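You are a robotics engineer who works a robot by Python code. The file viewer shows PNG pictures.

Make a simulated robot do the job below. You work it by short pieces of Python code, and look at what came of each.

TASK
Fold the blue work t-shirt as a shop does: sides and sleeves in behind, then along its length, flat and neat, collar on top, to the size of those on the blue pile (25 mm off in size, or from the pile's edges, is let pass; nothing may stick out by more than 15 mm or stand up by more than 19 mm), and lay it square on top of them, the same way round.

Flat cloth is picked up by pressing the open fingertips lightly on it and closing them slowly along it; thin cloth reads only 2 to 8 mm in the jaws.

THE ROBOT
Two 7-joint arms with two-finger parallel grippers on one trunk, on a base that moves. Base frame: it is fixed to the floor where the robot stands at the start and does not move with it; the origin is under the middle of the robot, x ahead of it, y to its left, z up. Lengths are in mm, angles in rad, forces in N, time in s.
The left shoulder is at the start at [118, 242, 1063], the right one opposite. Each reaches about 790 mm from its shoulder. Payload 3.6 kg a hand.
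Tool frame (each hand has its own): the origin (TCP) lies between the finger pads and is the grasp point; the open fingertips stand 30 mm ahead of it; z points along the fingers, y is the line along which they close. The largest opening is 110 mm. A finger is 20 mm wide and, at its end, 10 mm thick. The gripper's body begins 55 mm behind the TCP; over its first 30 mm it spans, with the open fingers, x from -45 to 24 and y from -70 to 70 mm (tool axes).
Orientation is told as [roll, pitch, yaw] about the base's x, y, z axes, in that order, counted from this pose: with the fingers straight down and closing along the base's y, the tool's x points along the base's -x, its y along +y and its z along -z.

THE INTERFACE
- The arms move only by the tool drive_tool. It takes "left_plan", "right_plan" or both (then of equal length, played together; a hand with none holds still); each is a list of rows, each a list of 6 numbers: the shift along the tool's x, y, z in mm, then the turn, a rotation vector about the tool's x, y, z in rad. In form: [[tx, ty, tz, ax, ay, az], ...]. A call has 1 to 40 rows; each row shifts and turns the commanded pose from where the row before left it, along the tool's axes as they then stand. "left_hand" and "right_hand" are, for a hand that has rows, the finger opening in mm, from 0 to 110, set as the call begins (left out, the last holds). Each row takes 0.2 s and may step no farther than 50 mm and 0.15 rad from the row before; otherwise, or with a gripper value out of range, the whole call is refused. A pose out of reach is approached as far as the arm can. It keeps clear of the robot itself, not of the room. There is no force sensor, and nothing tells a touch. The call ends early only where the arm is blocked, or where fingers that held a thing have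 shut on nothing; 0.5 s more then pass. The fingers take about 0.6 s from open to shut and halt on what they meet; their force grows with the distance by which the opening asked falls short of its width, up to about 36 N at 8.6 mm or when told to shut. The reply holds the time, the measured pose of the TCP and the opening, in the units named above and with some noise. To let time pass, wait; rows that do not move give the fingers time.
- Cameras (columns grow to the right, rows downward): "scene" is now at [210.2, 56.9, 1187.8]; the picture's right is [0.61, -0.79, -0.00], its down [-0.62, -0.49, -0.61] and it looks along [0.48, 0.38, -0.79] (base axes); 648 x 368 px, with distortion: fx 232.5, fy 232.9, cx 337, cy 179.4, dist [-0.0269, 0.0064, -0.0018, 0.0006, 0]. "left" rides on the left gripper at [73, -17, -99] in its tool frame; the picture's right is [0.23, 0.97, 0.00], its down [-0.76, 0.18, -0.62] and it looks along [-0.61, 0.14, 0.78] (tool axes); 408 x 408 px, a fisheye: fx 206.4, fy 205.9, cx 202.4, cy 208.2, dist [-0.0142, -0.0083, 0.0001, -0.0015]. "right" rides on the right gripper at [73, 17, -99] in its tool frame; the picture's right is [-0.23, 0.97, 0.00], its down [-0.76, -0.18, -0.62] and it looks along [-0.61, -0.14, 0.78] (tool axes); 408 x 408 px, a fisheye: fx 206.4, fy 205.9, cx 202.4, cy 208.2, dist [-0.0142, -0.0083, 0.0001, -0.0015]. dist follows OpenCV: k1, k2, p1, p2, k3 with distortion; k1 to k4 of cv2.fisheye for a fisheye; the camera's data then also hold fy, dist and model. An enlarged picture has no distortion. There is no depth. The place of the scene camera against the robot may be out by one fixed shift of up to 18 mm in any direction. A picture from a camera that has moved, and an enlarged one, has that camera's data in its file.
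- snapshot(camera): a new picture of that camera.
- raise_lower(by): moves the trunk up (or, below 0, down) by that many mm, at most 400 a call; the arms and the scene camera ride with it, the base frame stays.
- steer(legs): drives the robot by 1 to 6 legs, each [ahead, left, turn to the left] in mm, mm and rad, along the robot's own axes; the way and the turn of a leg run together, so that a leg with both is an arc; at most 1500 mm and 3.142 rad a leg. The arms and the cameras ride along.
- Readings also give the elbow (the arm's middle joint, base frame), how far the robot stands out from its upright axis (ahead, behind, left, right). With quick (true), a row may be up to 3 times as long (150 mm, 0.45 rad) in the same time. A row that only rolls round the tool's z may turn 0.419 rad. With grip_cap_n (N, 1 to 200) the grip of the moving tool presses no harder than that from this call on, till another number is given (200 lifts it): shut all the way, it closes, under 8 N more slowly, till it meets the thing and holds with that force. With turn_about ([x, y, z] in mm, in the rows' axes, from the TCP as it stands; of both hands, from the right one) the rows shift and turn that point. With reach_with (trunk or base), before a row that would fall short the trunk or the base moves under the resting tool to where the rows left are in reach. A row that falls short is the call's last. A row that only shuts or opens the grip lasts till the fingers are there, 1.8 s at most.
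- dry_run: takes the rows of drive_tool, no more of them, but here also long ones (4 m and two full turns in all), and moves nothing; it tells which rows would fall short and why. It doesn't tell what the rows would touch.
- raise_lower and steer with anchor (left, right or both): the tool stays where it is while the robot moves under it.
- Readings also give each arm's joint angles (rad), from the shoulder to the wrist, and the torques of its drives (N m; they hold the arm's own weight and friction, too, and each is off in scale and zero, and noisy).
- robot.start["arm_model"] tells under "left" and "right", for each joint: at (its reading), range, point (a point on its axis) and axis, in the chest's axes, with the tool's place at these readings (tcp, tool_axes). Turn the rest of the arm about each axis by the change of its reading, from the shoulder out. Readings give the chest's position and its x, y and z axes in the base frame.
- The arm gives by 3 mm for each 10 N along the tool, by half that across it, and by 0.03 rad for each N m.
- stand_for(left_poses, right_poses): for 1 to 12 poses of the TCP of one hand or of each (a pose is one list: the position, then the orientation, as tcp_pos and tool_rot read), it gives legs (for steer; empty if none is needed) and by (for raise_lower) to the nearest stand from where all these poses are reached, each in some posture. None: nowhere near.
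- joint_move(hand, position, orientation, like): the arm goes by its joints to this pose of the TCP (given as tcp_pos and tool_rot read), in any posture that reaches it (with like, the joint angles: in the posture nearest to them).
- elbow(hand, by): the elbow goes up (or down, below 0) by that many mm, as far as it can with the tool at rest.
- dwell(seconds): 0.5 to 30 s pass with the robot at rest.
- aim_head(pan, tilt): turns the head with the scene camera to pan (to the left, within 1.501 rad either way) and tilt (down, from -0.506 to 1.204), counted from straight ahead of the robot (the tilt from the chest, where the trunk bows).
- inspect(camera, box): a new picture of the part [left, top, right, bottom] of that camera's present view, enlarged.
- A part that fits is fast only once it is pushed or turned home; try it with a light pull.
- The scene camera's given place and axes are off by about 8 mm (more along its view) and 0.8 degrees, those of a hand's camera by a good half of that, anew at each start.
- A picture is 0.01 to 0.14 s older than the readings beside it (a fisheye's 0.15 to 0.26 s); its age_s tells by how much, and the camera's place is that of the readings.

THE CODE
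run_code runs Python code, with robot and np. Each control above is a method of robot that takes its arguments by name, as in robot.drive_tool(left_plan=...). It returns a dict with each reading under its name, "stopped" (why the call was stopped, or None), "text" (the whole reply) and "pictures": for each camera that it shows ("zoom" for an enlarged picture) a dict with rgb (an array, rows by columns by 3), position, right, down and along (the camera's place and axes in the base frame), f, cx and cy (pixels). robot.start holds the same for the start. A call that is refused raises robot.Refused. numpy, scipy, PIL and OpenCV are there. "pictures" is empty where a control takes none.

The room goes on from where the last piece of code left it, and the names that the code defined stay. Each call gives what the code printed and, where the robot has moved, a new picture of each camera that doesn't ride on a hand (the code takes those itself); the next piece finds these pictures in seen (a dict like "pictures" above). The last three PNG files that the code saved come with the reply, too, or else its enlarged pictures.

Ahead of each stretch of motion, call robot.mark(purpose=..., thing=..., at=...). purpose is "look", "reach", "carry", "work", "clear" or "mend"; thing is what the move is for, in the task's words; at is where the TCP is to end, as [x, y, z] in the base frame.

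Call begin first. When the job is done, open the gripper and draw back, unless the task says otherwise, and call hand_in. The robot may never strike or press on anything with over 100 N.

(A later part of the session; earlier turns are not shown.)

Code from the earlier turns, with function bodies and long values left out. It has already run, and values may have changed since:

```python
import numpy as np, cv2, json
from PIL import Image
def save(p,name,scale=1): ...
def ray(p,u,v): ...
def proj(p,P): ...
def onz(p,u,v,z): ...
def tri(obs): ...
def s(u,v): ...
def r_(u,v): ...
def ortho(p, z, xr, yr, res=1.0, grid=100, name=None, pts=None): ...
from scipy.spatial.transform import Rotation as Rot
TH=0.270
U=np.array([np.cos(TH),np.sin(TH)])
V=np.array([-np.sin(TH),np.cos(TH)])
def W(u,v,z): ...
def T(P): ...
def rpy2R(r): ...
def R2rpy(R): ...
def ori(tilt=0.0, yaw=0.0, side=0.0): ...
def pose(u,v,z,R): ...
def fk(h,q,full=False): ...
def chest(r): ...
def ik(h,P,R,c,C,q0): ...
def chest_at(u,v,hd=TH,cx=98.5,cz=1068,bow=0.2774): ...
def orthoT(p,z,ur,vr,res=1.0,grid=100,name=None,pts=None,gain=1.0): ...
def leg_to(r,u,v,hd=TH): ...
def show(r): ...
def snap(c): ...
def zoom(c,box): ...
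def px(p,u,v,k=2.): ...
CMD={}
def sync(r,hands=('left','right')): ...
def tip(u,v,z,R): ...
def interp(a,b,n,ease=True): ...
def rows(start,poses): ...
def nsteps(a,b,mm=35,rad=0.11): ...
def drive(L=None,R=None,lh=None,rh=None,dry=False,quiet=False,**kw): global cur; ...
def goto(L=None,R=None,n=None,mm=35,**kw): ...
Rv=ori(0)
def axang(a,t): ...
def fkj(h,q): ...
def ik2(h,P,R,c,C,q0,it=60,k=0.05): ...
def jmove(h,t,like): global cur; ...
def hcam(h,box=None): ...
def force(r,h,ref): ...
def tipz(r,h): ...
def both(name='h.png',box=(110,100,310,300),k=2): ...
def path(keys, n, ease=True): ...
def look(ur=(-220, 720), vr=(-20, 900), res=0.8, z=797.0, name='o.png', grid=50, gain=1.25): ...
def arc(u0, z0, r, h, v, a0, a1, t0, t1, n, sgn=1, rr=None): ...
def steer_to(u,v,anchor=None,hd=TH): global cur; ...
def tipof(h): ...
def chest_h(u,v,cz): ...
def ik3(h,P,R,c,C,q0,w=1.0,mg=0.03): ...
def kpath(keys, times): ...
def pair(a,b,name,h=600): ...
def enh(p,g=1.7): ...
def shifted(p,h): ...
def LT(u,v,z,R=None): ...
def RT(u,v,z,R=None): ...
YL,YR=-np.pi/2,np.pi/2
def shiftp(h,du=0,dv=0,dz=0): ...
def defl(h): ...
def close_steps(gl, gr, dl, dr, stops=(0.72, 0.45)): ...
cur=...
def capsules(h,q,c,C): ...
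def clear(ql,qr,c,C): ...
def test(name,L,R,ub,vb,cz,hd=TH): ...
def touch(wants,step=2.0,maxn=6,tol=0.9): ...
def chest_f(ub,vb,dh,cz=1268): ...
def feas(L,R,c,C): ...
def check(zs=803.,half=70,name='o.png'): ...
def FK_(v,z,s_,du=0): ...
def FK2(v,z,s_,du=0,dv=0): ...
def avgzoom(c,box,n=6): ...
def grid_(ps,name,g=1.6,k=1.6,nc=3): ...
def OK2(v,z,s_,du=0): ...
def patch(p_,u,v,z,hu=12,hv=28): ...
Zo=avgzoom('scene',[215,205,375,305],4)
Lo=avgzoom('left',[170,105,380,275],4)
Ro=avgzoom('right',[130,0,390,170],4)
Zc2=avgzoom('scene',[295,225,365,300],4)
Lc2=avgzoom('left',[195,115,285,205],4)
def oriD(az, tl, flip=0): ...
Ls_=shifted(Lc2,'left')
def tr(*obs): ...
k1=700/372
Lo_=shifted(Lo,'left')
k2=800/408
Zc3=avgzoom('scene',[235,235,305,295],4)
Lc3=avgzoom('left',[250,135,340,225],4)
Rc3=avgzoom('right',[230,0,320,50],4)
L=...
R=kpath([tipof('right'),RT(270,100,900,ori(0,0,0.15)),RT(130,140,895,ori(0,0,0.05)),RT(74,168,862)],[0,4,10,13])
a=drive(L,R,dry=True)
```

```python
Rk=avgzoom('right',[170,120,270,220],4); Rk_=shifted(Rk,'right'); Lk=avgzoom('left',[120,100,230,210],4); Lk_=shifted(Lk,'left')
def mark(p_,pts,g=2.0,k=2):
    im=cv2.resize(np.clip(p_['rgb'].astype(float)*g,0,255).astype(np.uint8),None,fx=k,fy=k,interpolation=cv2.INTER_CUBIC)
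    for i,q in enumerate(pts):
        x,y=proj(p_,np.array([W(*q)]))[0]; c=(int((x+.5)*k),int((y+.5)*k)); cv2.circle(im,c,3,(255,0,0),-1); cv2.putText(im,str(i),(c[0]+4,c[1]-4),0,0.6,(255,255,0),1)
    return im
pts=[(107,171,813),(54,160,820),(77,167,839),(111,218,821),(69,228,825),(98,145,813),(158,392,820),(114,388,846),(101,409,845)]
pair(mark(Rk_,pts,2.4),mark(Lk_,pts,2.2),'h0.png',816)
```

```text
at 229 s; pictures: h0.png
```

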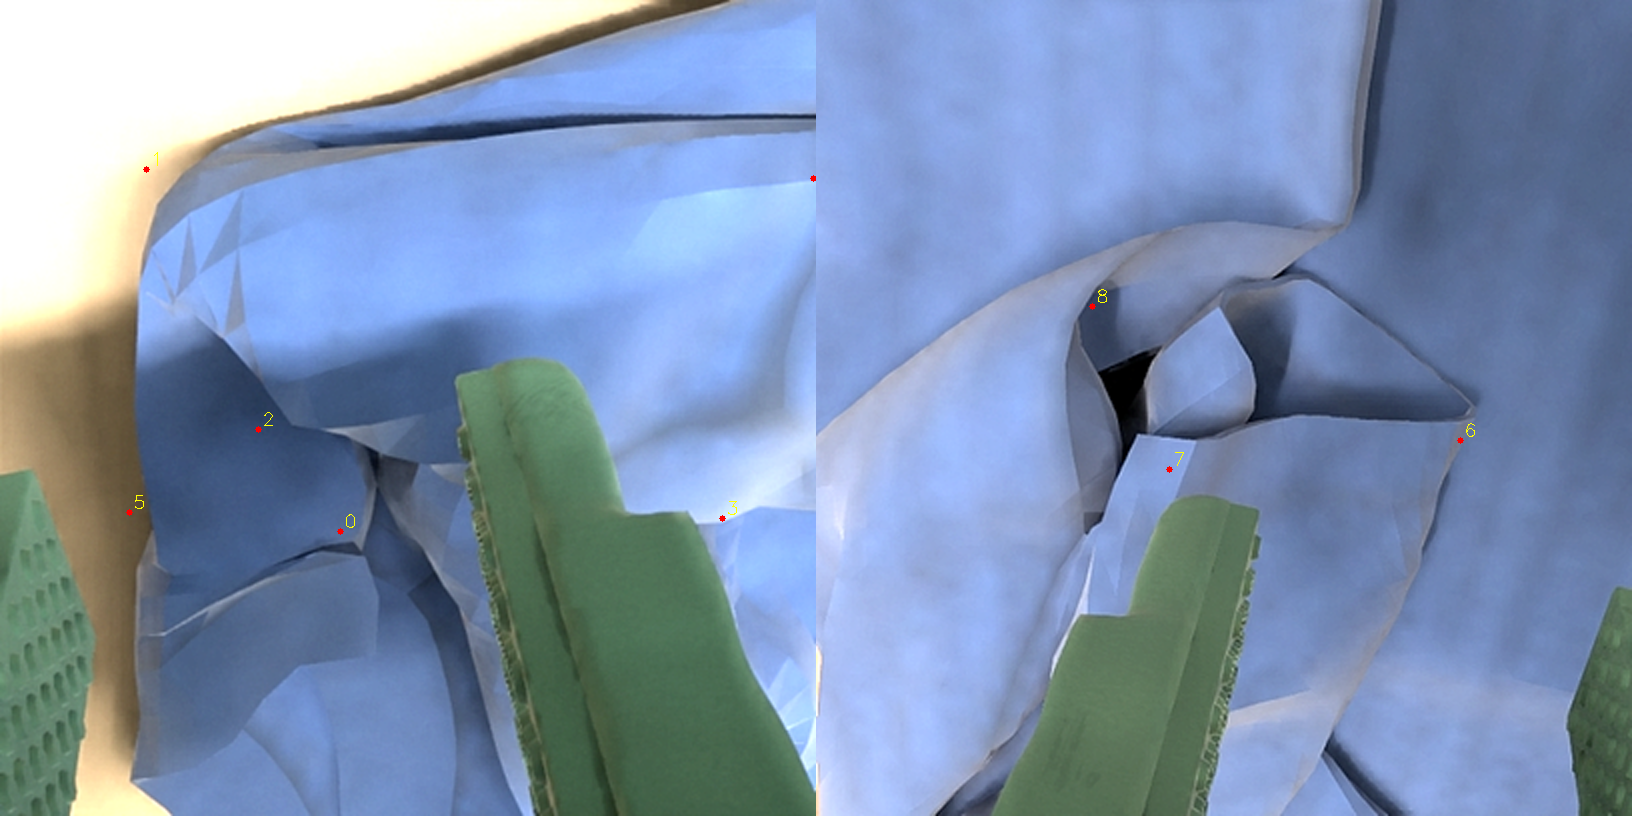

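```python
robot.mark(purpose='mend',thing='blue work t-shirt: near shoulder and near cuff',at=list(tip(*LT(140,372,823,oriD(-0.2,-0.7)))[0]))
steer_to(-258,215,anchor='both',hd=TH-0.3)
Rg=oriD(-0.2,-0.7); zt=T(Rg[:,2]+W(0,0,0))
g=np.array([140,374,823.]); pre=g-45*zt
L=kpath([tipof('left'),LT(*pre,Rg),LT(*g,Rg)],[0,6,9]); R=kpath([tipof('right'),RT(83,177,850),RT(83,177,818)],[0,6,9])
a=drive(L,R,dry=True)
if 'every row' in a['text']:
    drive(L,R,lh=40,rh=38)
    both('h0.png')
```

```text
t 232.6 stop None base [-254.7  211.3] -0.3 chest [-229.4  203.7 1269.6] bow 0.084
  left tcp [137.4 404.8 927.5] tip [137.4 404.7 897.5] rot [ 0.002 -0.003 -1.574] gap 40.5 q [ 0.51  1.14 -0.83  2.24  1.64 -1.87  0.25] tq [5.84, 7.17, 7.13, 2.57, 0.03, 0.02, -0.04]
  right tcp [ 52.4 163.3 890.1] tip [ 52.3 163.4 860.1] rot [ 0.003  0.002 -0.001] gap 37.4 q [ 1.16  0.1  -1.7   1.75  1.62 -1.8   1.97] tq [13.17, -3.86, 5.1, 3.44, -0.15, 0.1, 0.07]
every row is in reach
t 234.8 stop None base [-254.7  211.3] -0.3 chest [-229.3  203.4 1269.7] bow 0.084
  left tcp [146.3 375.  848.6] tip [127.4 378.7 825.6] rot [-0.698 -0.002 -1.771] gap 40.5 q [ 0.78  0.71 -1.1   1.41  2.3  -2.35  0.03] tq [8.91, 4.24, 6.95, 2.28, 0.37, 0.03, -0.02]
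  right tcp [ 60.5 172.1 845.6] tip [ 60.4 172.2 815.6] rot [0.003 0.002 0.001] gap 37.4 q [ 1.07  0.05 -1.72  1.6   1.5  -1.71  1.85] tq [13.25, -3.75, 4.84, 4.39, -0.15, 0.12, 0.08]
at 235 s; pictures: scene, h0.png
```

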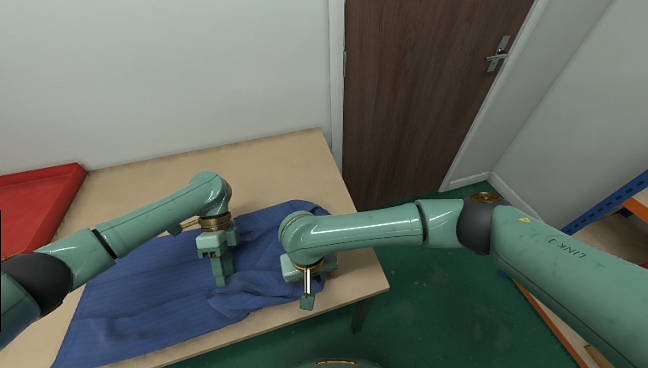

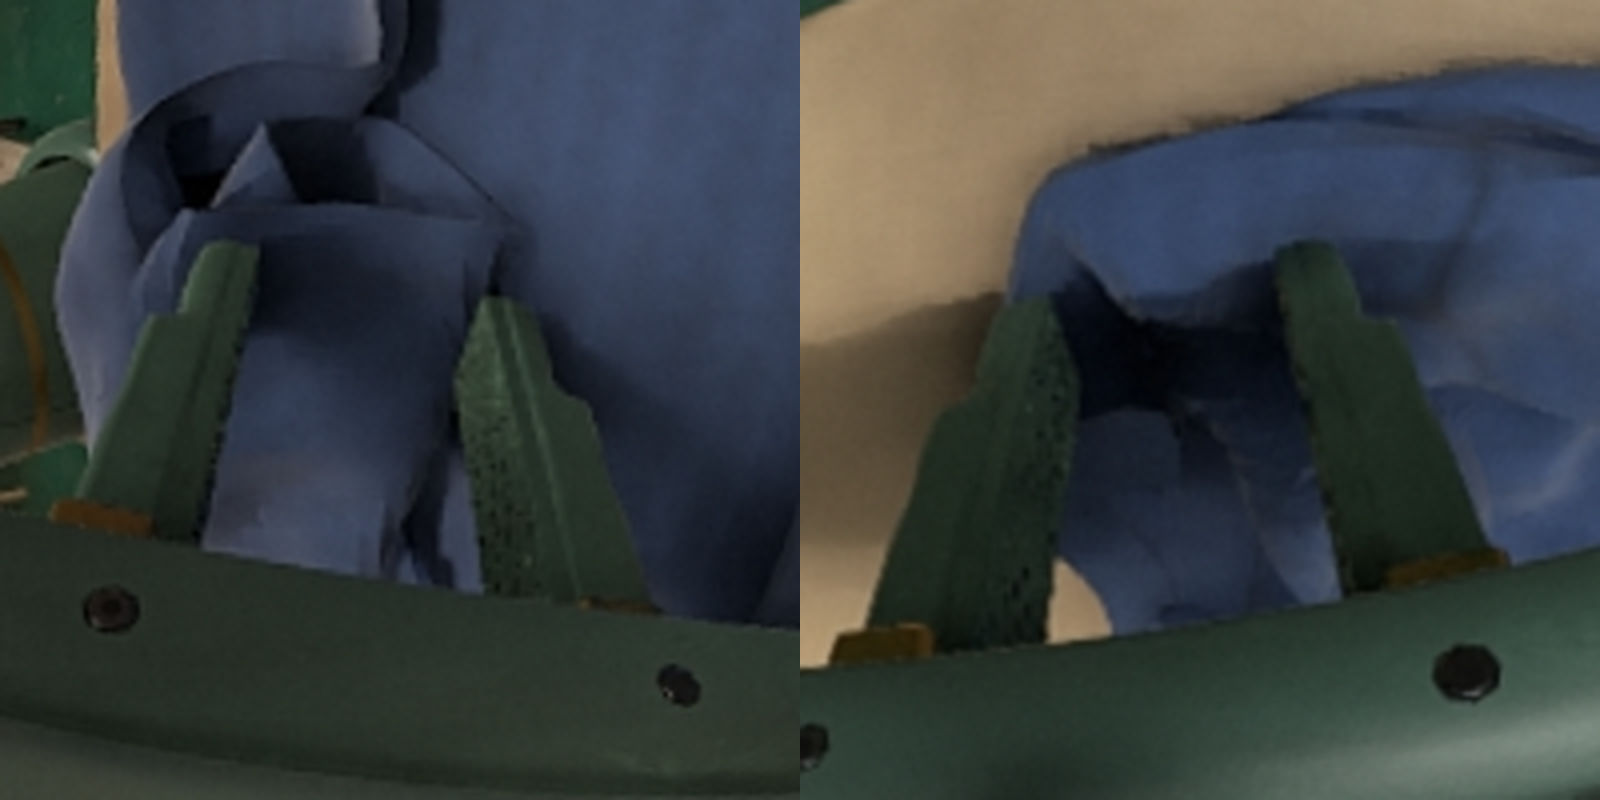

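```python
drive([shiftp('left',du=-5,dv=1,dz=-5)],[shiftp('right',dz=-4)],lh=27,rh=28,quiet=True); print(defl('left'),defl('right'))
drive([shiftp('left',du=-3,dz=-3)],[CMD['right']],lh=15,rh=16,quiet=True); print(defl('left'),defl('right'))
both('h0.png')
```

```text
-0.1452656185347223 0.6999999999999318
-0.24526561853463136 0.1999999999999318
at 237 s; pictures: scene, h0.png
```

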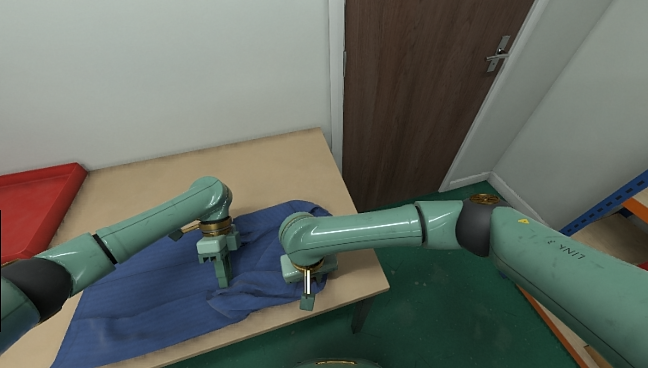

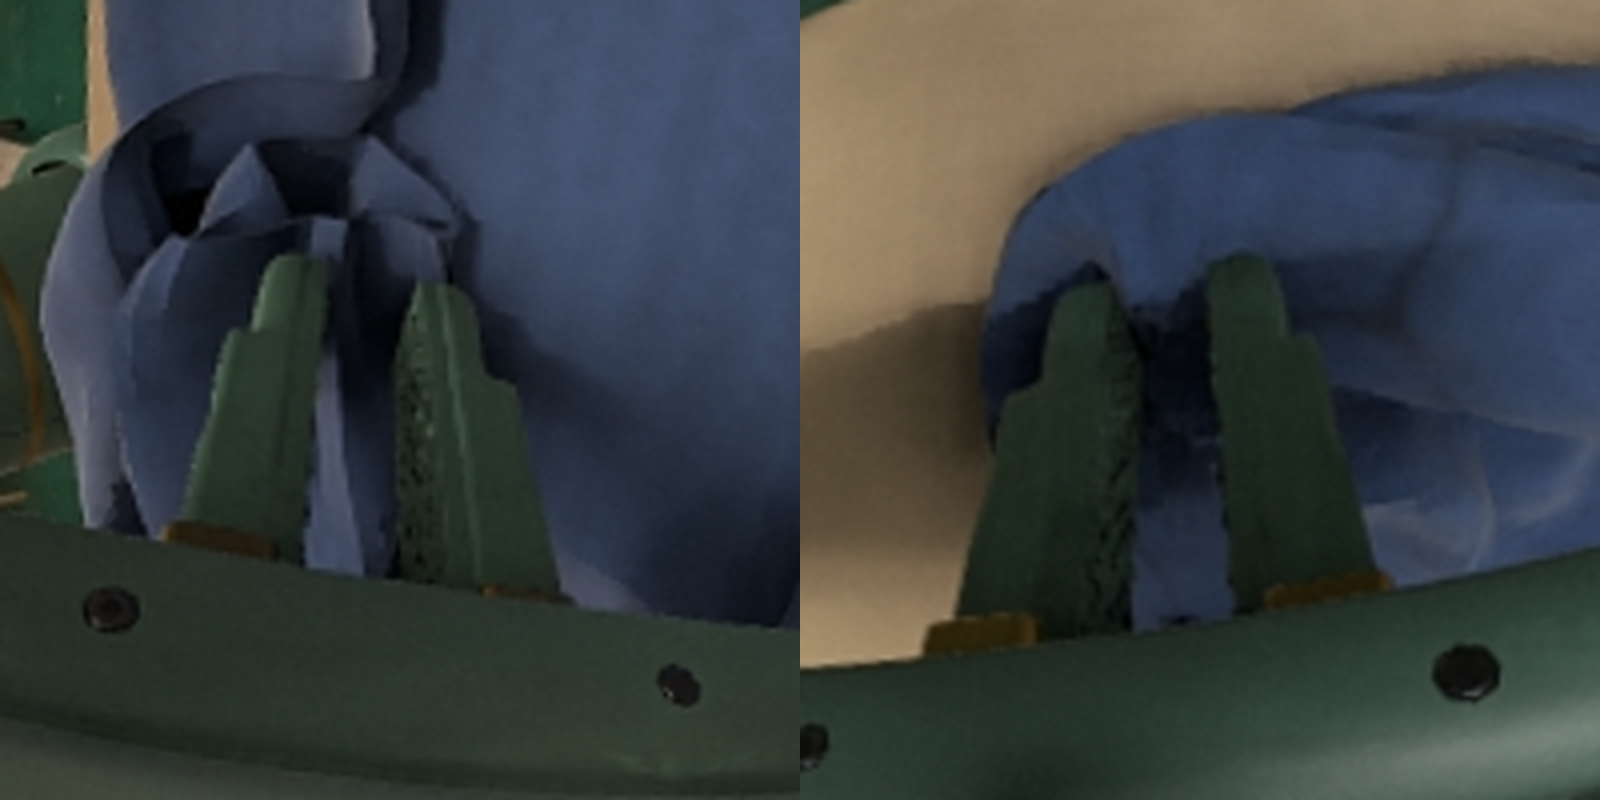

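```python
drive([shiftp('left',du=-2,dz=-2)]*2,[CMD['right']]*2,lh=0,rh=0)
both('h0.png')
robot.mark(purpose='mend',thing='blue work t-shirt: draw the near shoulder out flat',at=list(tip(*RT(62,120,815,ori(0,0,0.4)))[0]))
L=kpath([tipof('left'),LT(140,345,850,oriD(-0.35,-0.6)),LT(160,300,872,oriD(-0.5,-0.5))],[0,3,7])
R=kpath([tipof('right'),RT(74,150,830,ori(0,0,0.15)),RT(64,118,820,ori(0,0,0.4))],[0,3,7])
a=drive(L,R,dry=True)
if 'every row' in a['text'] and cur['left_finger_gap']>1.5 and cur['right_finger_gap']>1.5:
    drive(L,R)
    pair(enh(hcam('left'),1.6),enh(hcam('right'),1.5),'h1.png',750)
    Z=look(ur=(0,360),vr=(30,560),res=0.45,z=808.,grid=20,gain=1.8)
```

```text
t 238.1 stop None base [-254.7  211.3] -0.3 chest [-229.2  203.4 1269.7] bow 0.084
  left tcp [137.  376.2 839. ] tip [118.1 380.  816.1] rot [-0.7   -0.002 -1.771] gap 1.9 q [ 0.74  0.71 -1.09  1.42  2.26 -2.33  0.01] tq [8.24, 5.04, 6.59, 2.82, 0.3, 0.0, -0.03]
  right tcp [ 61.2 172.1 842.7] tip [ 61.2 172.2 812.7] rot [0.003 0.002 0.001] gap 3.0 q [ 1.07  0.05 -1.72  1.58  1.5  -1.7   1.84] tq [13.5, -3.8, 4.65, 4.0, -0.07, 0.05, 0.08]
every row is in reach
t 240.7 stop None base [-254.7  211.3] -0.3 chest [-229.1  203.1 1269.8] bow 0.084
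  left tcp [160.5 297.4 901.2] tip [148.  304.2 874.8] rot [-4.970e-01  2.000e-03 -2.066e+00] gap 1.9 q [ 0.95  0.6  -1.2   1.58  2.26 -2.43  0.1 ] tq [9.49, 2.23, 7.72, 2.67, 0.08, 0.02, -0.04]
  right tcp [ 41.6 101.5 845.7] tip [ 41.7 113.2 818.1] rot [ 0.4   -0.004 -0.001] gap 2.9 q [ 0.92  0.49 -1.54  1.84  1.42 -1.29  1.39] tq [12.37, 0.33, 4.43, 5.18, 0.08, 0.22, 0.11]
at 241 s; pictures: scene, h0.png, h1.png, o.png
```

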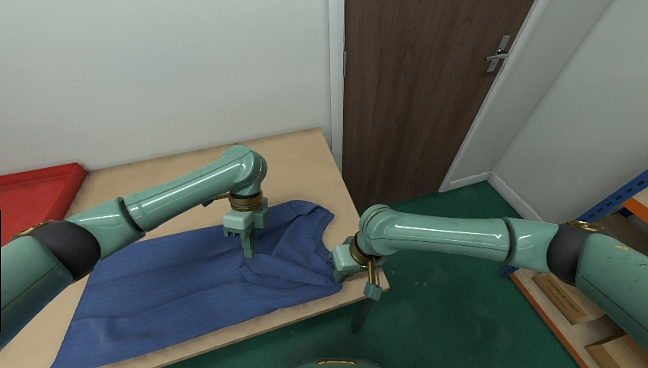

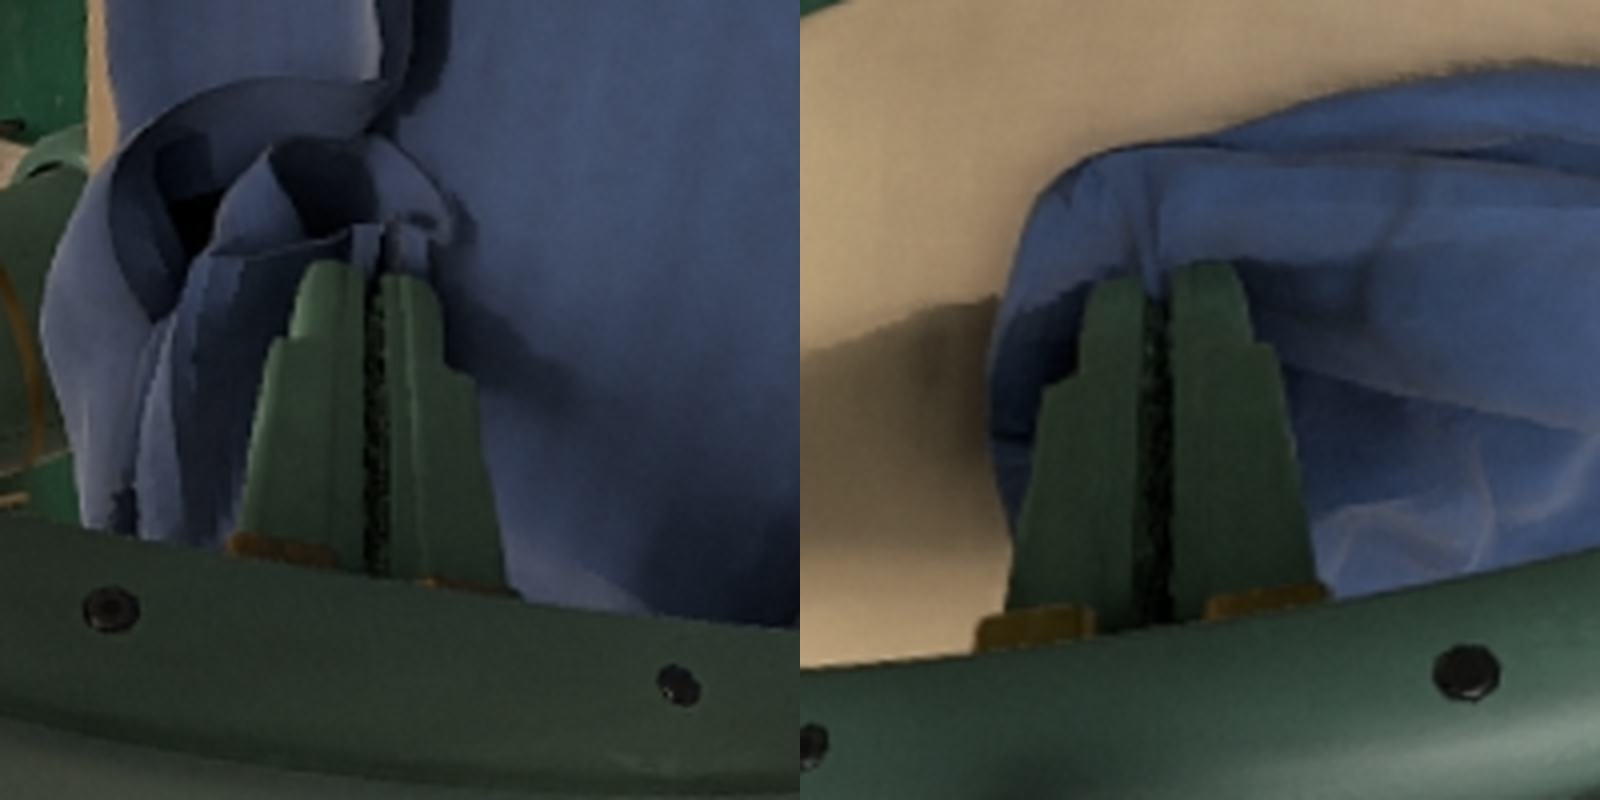

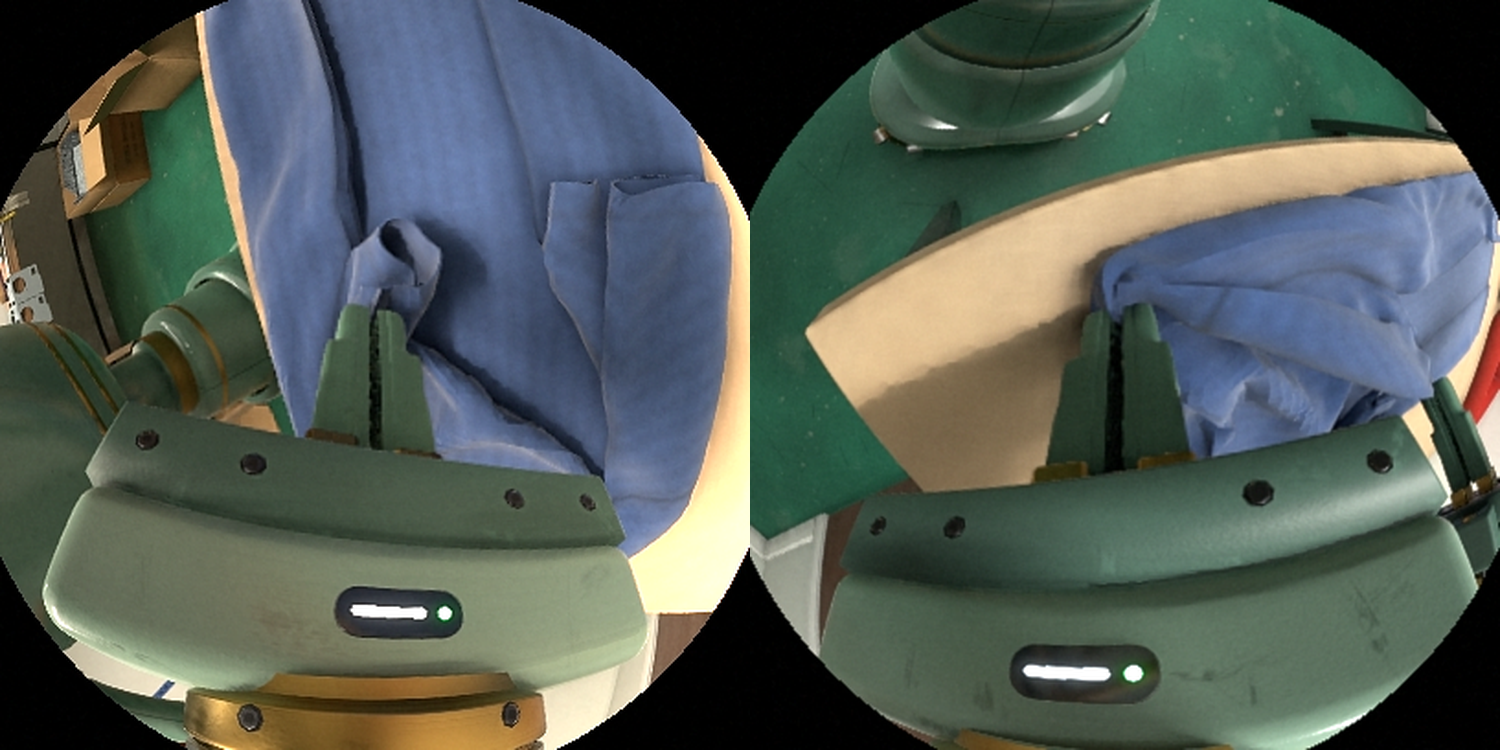

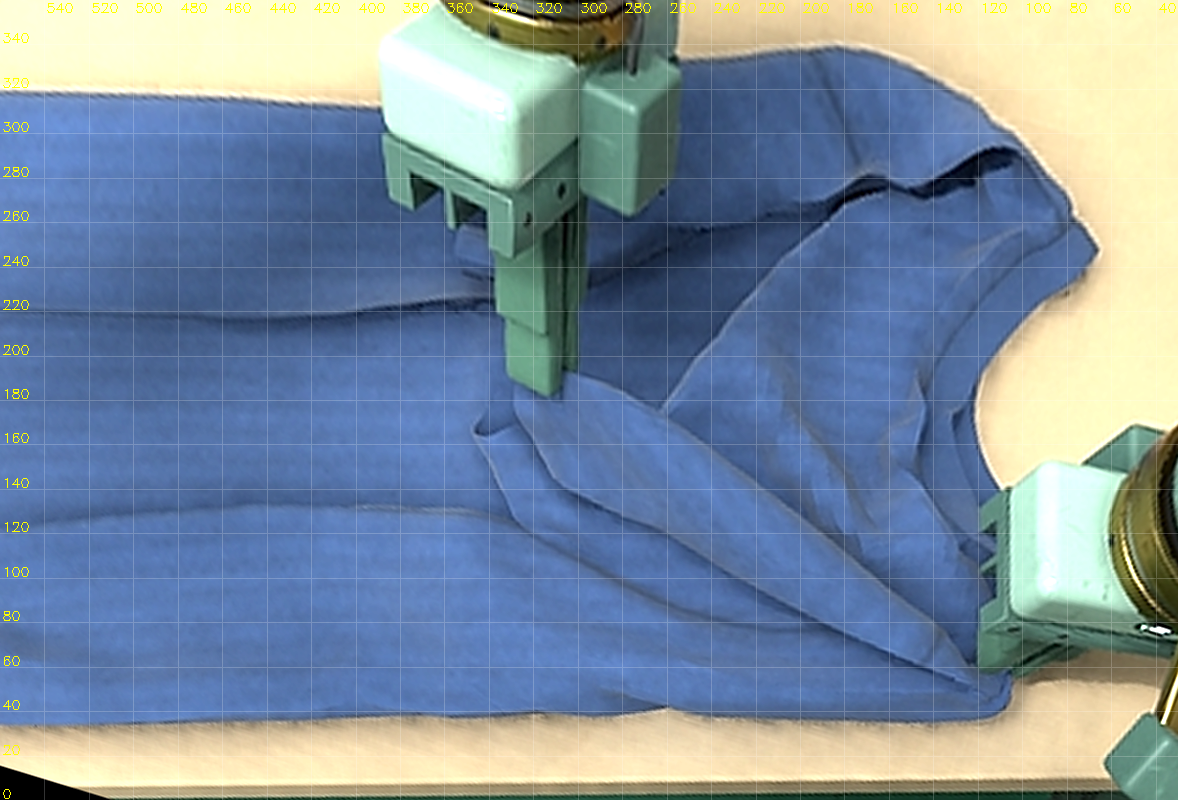

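```python
robot.mark(purpose='mend',thing='blue work t-shirt: lay the near sleeve flat across the back',at=list(tip(*LT(232,238,826,oriD(-0.95,-0.55)))[0]))
L=kpath([tipof('left'),LT(200,268,864,oriD(-0.75,-0.5)),LT(230,240,826,oriD(-0.95,-0.55))],[0,3,7])
a=drive(L,None,dry=True)
if 'every row' in a['text']:
    drive(L,None)
    pair(enh(hcam('left'),1.6),enh(hcam('right'),1.5),'h1.png',750)
    Z=look(ur=(0,360),vr=(30,560),res=0.45,z=808.,grid=20,gain=1.8)
```

```text
every row is in reach
t 242.9 stop None base [-254.7  211.3] -0.3 chest [-229.   203.5 1269.4] bow 0.084
  left tcp [226.9 231.9 854.1] tip [217.7 244.6 828.5] rot [-0.55   0.    -2.518] gap 1.9 q [ 1.03  0.15 -1.23  0.9   1.93 -2.46 -0.56] tq [11.25, -1.32, 5.34, 2.92, -0.17, -0.23, -0.01]
  right tcp [ 41.8 101.9 845.8] tip [ 41.9 113.5 818.1] rot [ 0.396 -0.004 -0.001] gap 2.9 q [ 0.93  0.49 -1.54  1.84  1.42 -1.29  1.39] tq [12.1, 0.54, 4.3, 4.86, 0.23, 0.26, 0.07]
at 243 s; pictures: scene, h1.png, o.png
```

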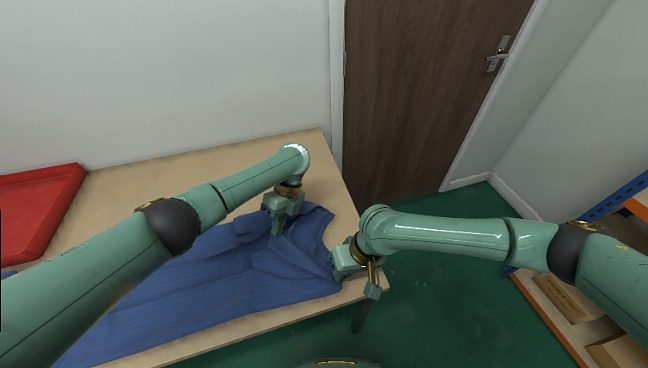

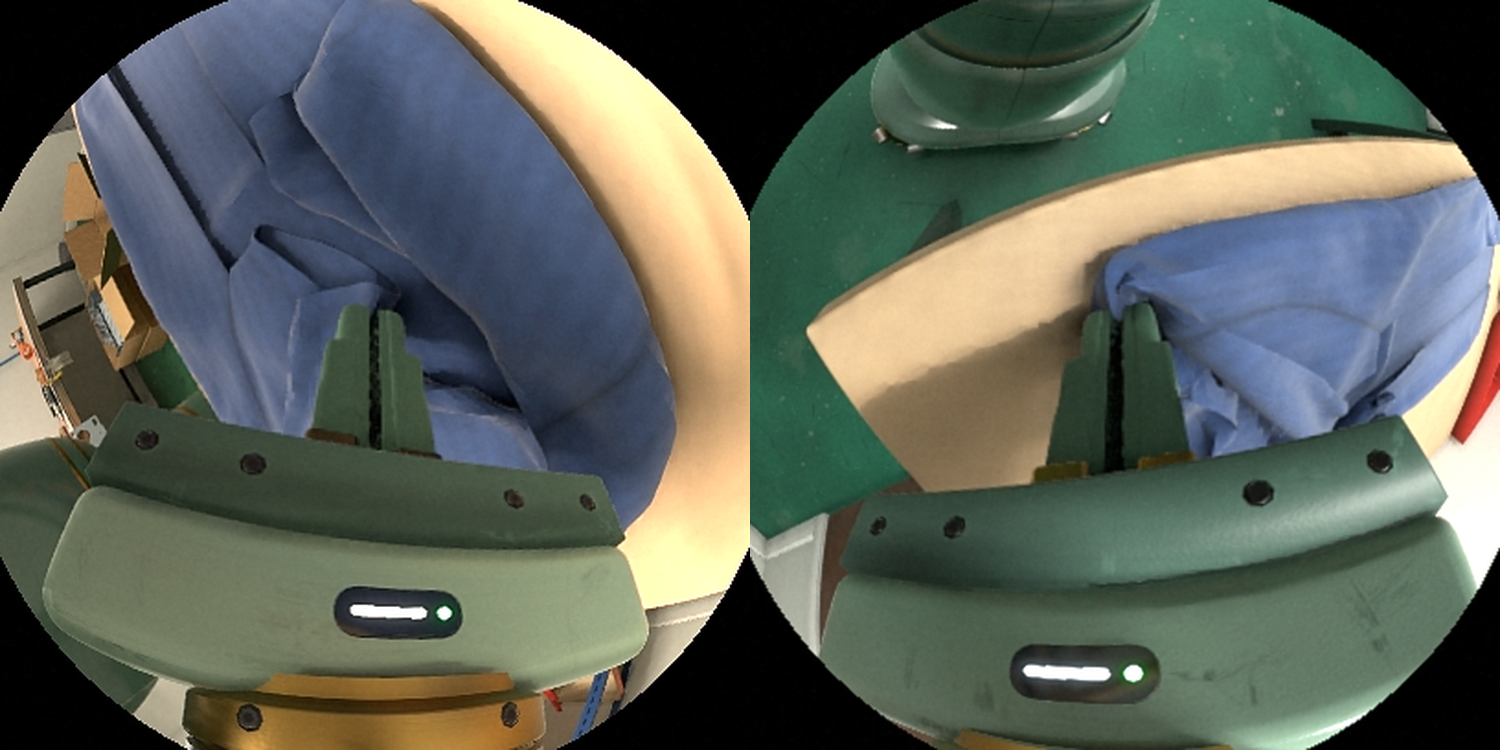

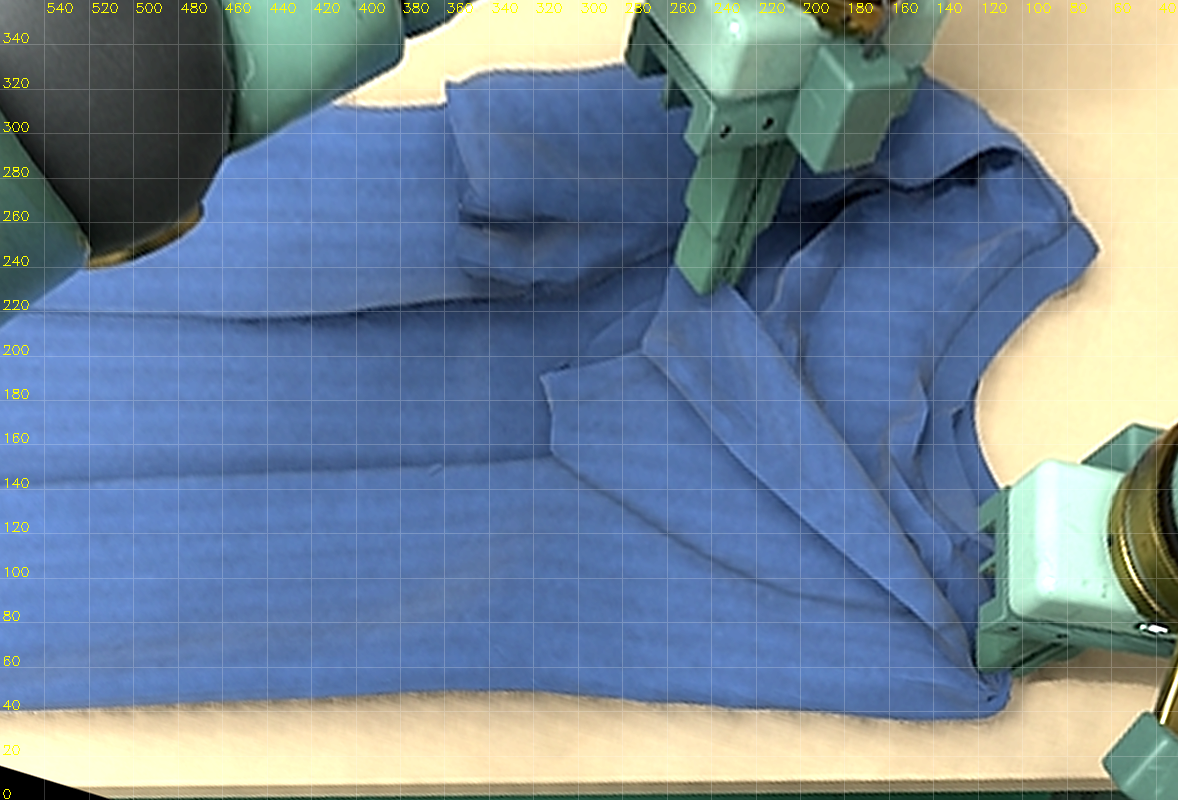

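```python
Rl=oriD(-0.95,-0.55)
drive(kpath([tipof('left'),LT(232,231,819,Rl)],[0,2]),kpath([tipof('right'),RT(64,115,814,ori(0,0,0.55))],[0,2]),quiet=True)
robot.mark(purpose='clear',thing='blue work t-shirt',at=list(tip(*LT(255,270,890,Rl))[0]))
drive([CMD['left']]*2,[CMD['right']]*2,lh=20,rh=20,quiet=True)
L=kpath([tipof('left'),LT(242,218,845,oriD(-0.9,-0.45)),LT(250,300,900,oriD(-0.2,0.1))],[0,2,9])
R=kpath([tipof('right'),RT(64,92,832,ori(0,0,0.45)),RT(85,75,880,ori(0,0,0.1))],[0,3,9])
a=drive(L,R,dry=True)
if 'every row' in a['text']:
    drive(L,R)
    pair(enh(hcam('left'),1.6),enh(hcam('right'),1.5),'h1.png',750)
    Z=look(ur=(0,360),vr=(30,560),res=0.45,z=808.,grid=20,gain=1.8)
```

```text
every row is in reach
t 247.4 stop None base [-254.7  211.3] -0.3 chest [-228.9  202.9 1269.5] bow 0.084
  left tcp [235.3 305.  933. ] tip [238.2 304.3 903.2] rot [ 0.101 -0.005 -1.769] gap 19.8 q [ 0.83  0.77 -0.97  1.88  1.6  -2.    0.08] tq [9.04, 3.11, 7.59, 2.61, 0.0, -0.12, -0.06]
  right tcp [ 63.5  66.1 908. ] tip [ 63.7  69.2 878.2] rot [ 0.105 -0.005  0.002] gap 19.8 q [ 1.2   0.44 -1.63  1.92  1.62 -1.66  1.71] tq [13.98, -0.41, 5.23, 3.6, -0.03, 0.18, 0.06]
at 247 s; pictures: scene, h1.png, o.png
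```

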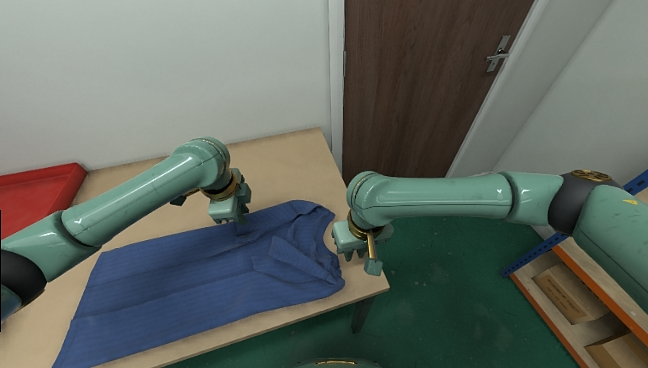

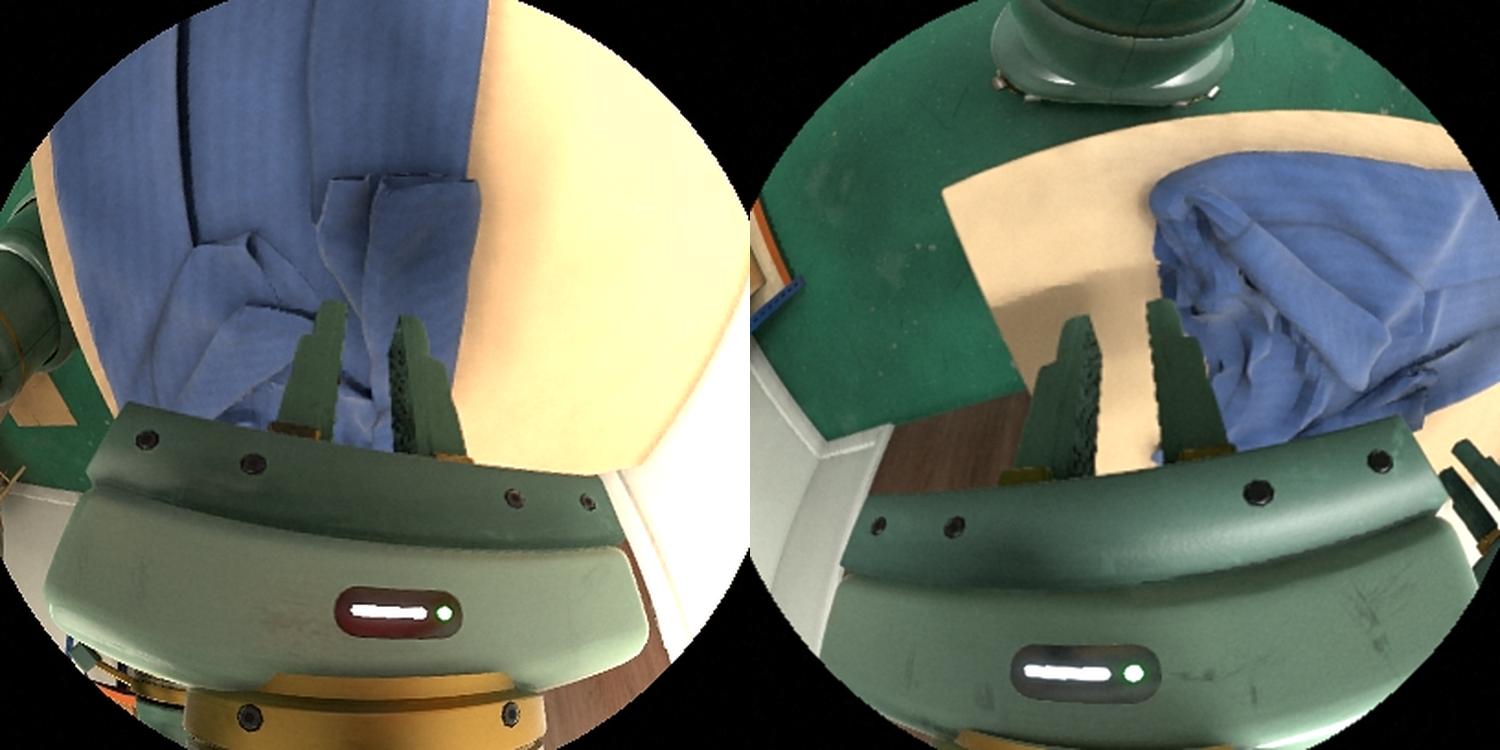

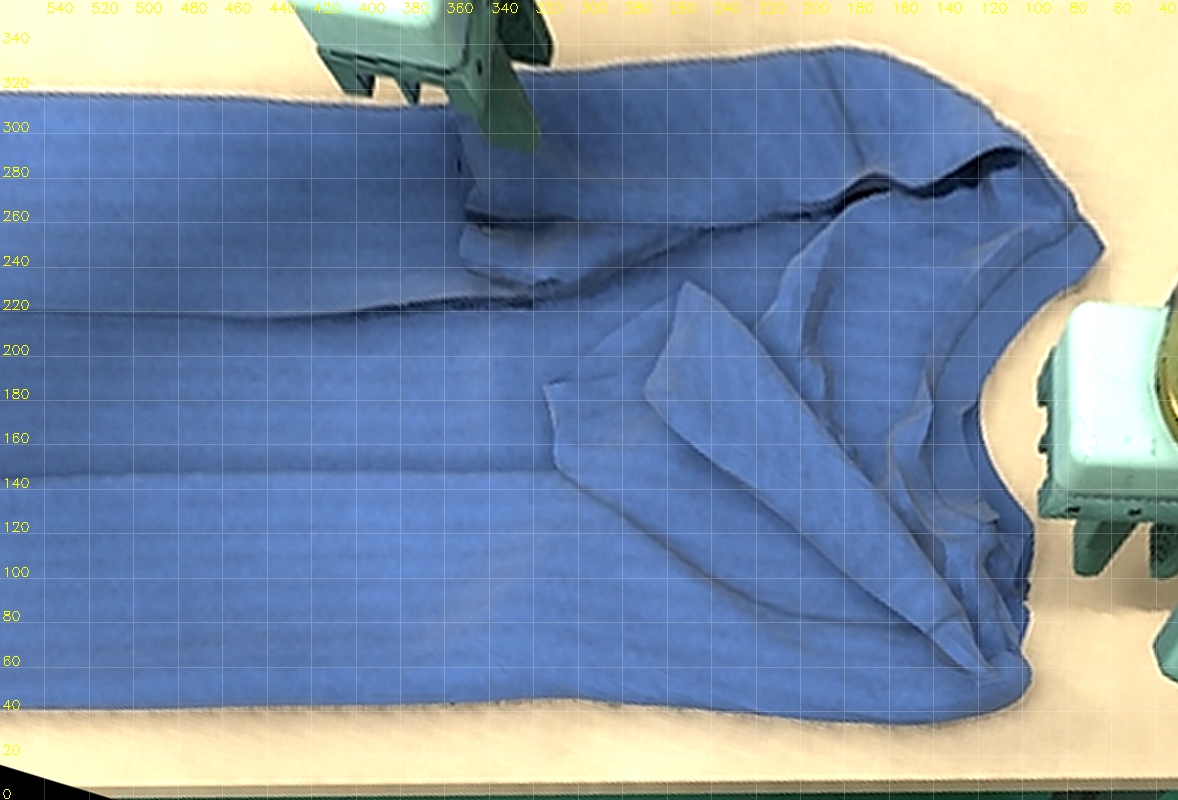

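```python
Zk=avgzoom('scene',[255,195,355,305],4); Rk=avgzoom('right',[205,80,345,220],4); Rk_=shifted(Rk,'right')
pair(enh(Zk,2.2),enh(Rk,2.2),'s2.png',750)
Lk=avgzoom('left',[90,70,280,260],4); Lk_=shifted(Lk,'left')
Image.fromarray(mark(Lk_,[],2.2,2)).save('h0.png')
Z=look(ur=(0,360),vr=(400,900),res=0.7,z=803.,grid=20,gain=1.8)
```

```text
at 247 s; pictures: h0.png, o.png
```

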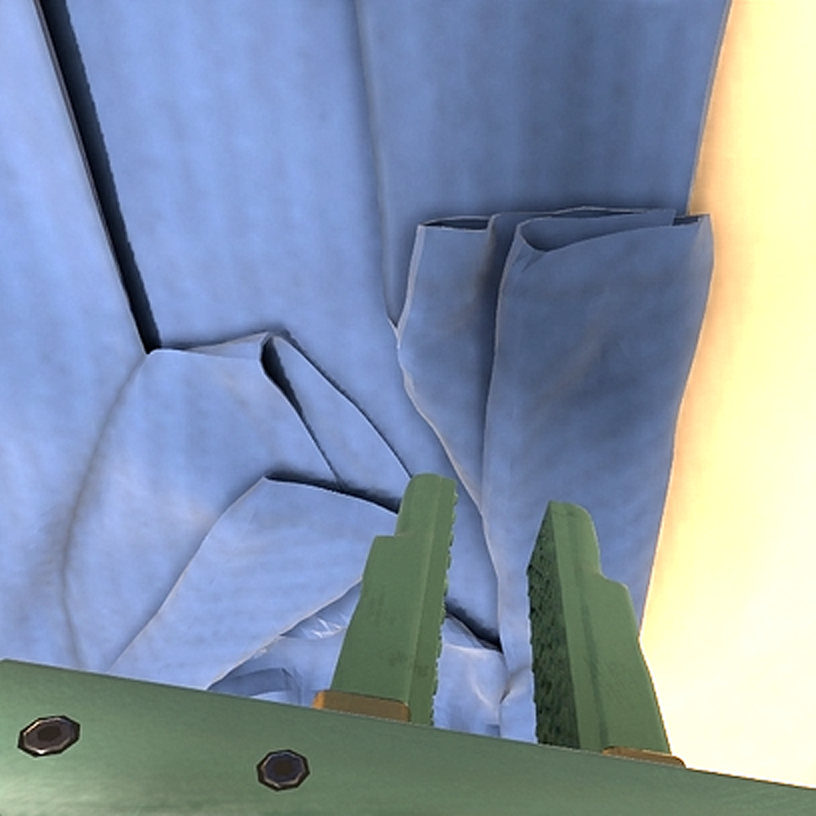

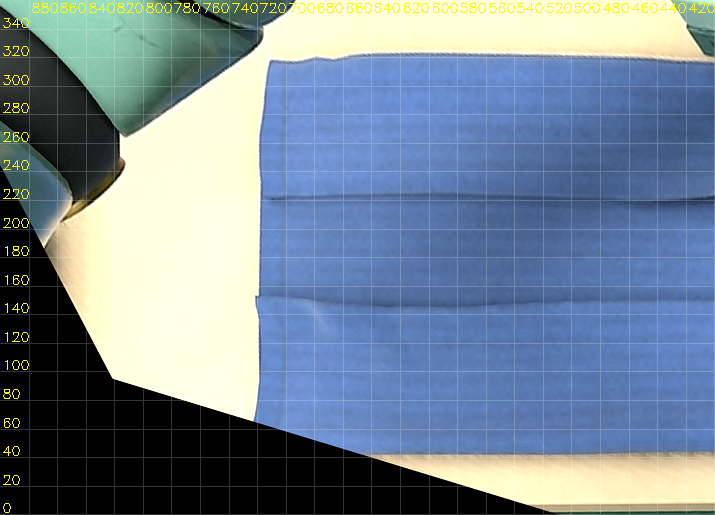

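View s2.png

```text
The path s2.png is not an absolute path, it should start with `/`. Maybe you meant /s2.png?
```

```python
Zk=avgzoom('scene',[285,200,355,300],4)
pair(enh(Zk,2.2),enh(Rk,2.2),'s3.png',680)
```

```text
at 247 s; pictures: s3.png
```

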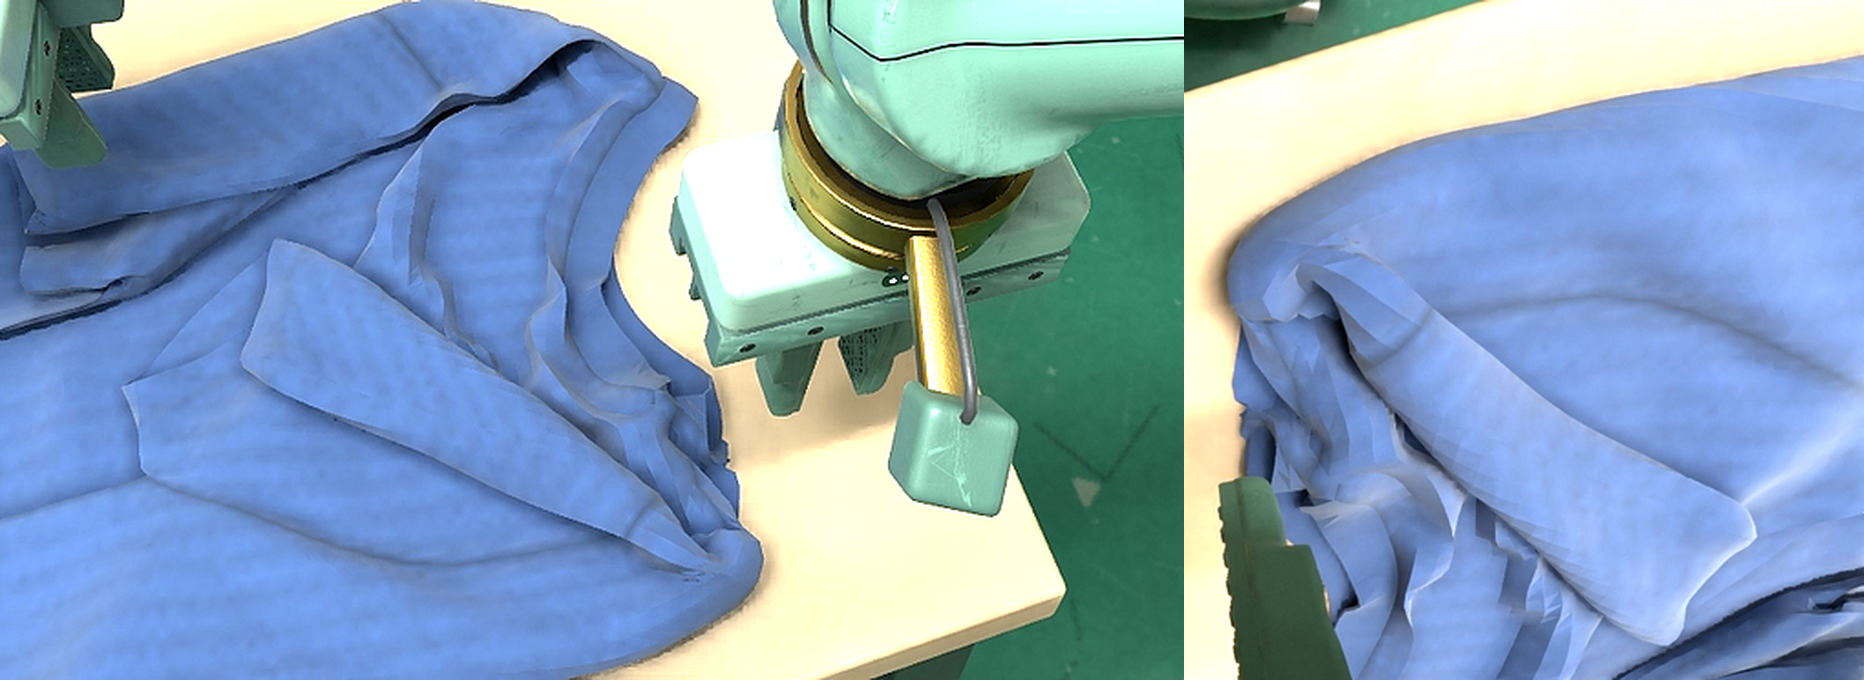

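```python
robot.mark(purpose='mend',thing='blue work t-shirt: hold it down and reach the curled collar tip',at=list(tip(*RT(122,122,808))[0]))
RL=ori(0,YL,0)
L=kpath([tipof('left'),LT(195,400,860,RL),LT(185,410,803,RL)],[0,4,7]); R=kpath([tipof('right'),RT(112,110,862),RT(122,122,850)],[0,4,7])
a=drive(L,R,dry=True)
if 'every row' in a['text']:
    drive(L,R,lh=92,rh=40); print(defl('left'))
    Rk=avgzoom('right',[150,120,290,260],4); Rk_=shifted(Rk,'right')
    Image.fromarray(mark(Rk_,[(125,118,815),(100,100,815),(75,115,815),(130,135,815)],2.4,2)).save('h0.png')
```

```text
every row is in reach
t 249.2 stop None base [-254.7  211.3] -0.3 chest [-229.2  203.6 1269.6] bow 0.084
  left tcp [172.2 415.4 836. ] tip [172.3 415.3 806. ] rot [ 0.002 -0.003 -1.569] gap 91.5 q [ 0.48  1.03 -0.93  1.91  1.41 -1.6  -0.03] tq [5.88, 8.14, 6.94, 3.35, 0.0, -0.07, 0.0]
  right tcp [ 99.5 116.5 878.1] tip [ 99.6 116.5 848.1] rot [ 0.002 -0.004  0.004] gap 39.8 q [ 1.19  0.18 -1.68  1.63  1.61 -1.7   1.73] tq [14.96, -1.89, 5.16, 3.6, -0.17, 0.11, 0.11]
0.4999999999998863
at 249 s; pictures: scene, h0.png
```

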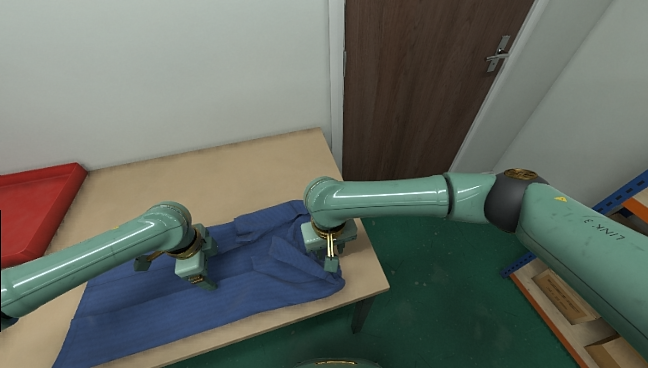

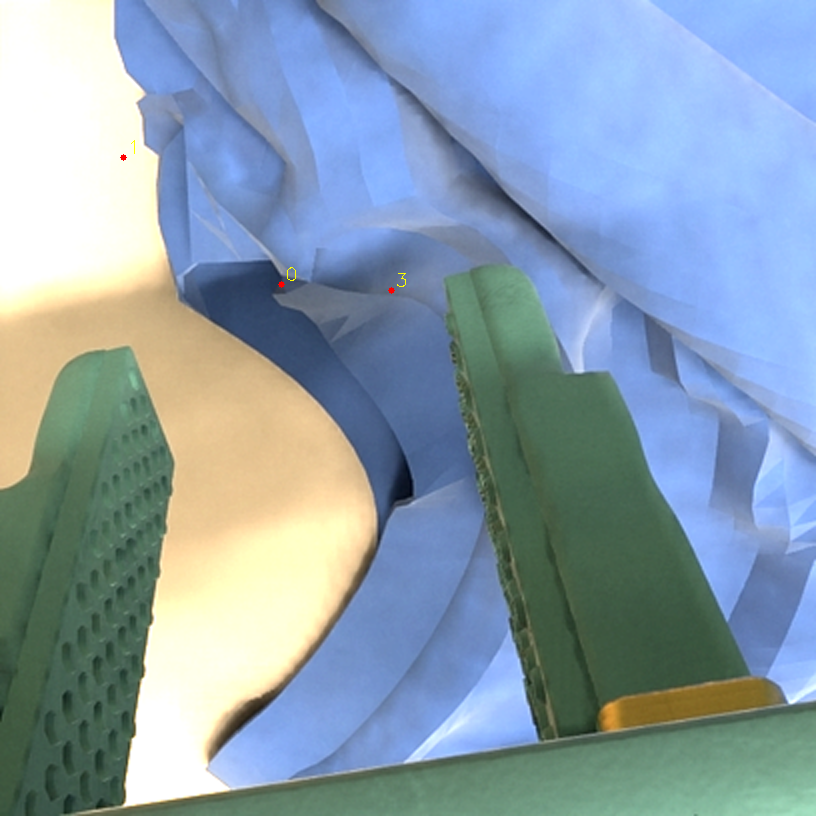

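```python
Rr=ori(0,0.3,0)
R=kpath([tipof('right'),RT(132,130,825,Rr),RT(132,130,806,Rr)],[0,2,4]); L=interp(CMD['left'],shiftp('left',dz=-2),4)
drive(L,R,rh=36); print(defl('left'),defl('right'))
Image.fromarray(mark(hcam('right',[150,120,270,240]),[],2.4,2)).save('h0.png')
```

```text
t 250.6 stop None base [-254.7  211.3] -0.3 chest [-229.2  203.6 1269.6] bow 0.084
  left tcp [173.  414.6 834.4] tip [173.1 414.5 804.4] rot [ 0.002 -0.003 -1.57 ] gap 91.5 q [ 0.48  1.02 -0.94  1.9   1.4  -1.6  -0.03] tq [5.95, 7.49, 6.84, 2.86, 0.05, 0.14, -0.02]
  right tcp [109.7 124.8 834.2] tip [109.7 124.8 804.2] rot [ 0.    -0.002  0.299] gap 35.8 q [ 1.1   0.11 -1.69  1.46  1.51 -1.61  1.32] tq [15.51, -2.72, 4.86, 4.01, -0.18, 0.1, 0.11]
0.8999999999998636 0.20000000000015916
at 251 s; pictures: scene, h0.png
```

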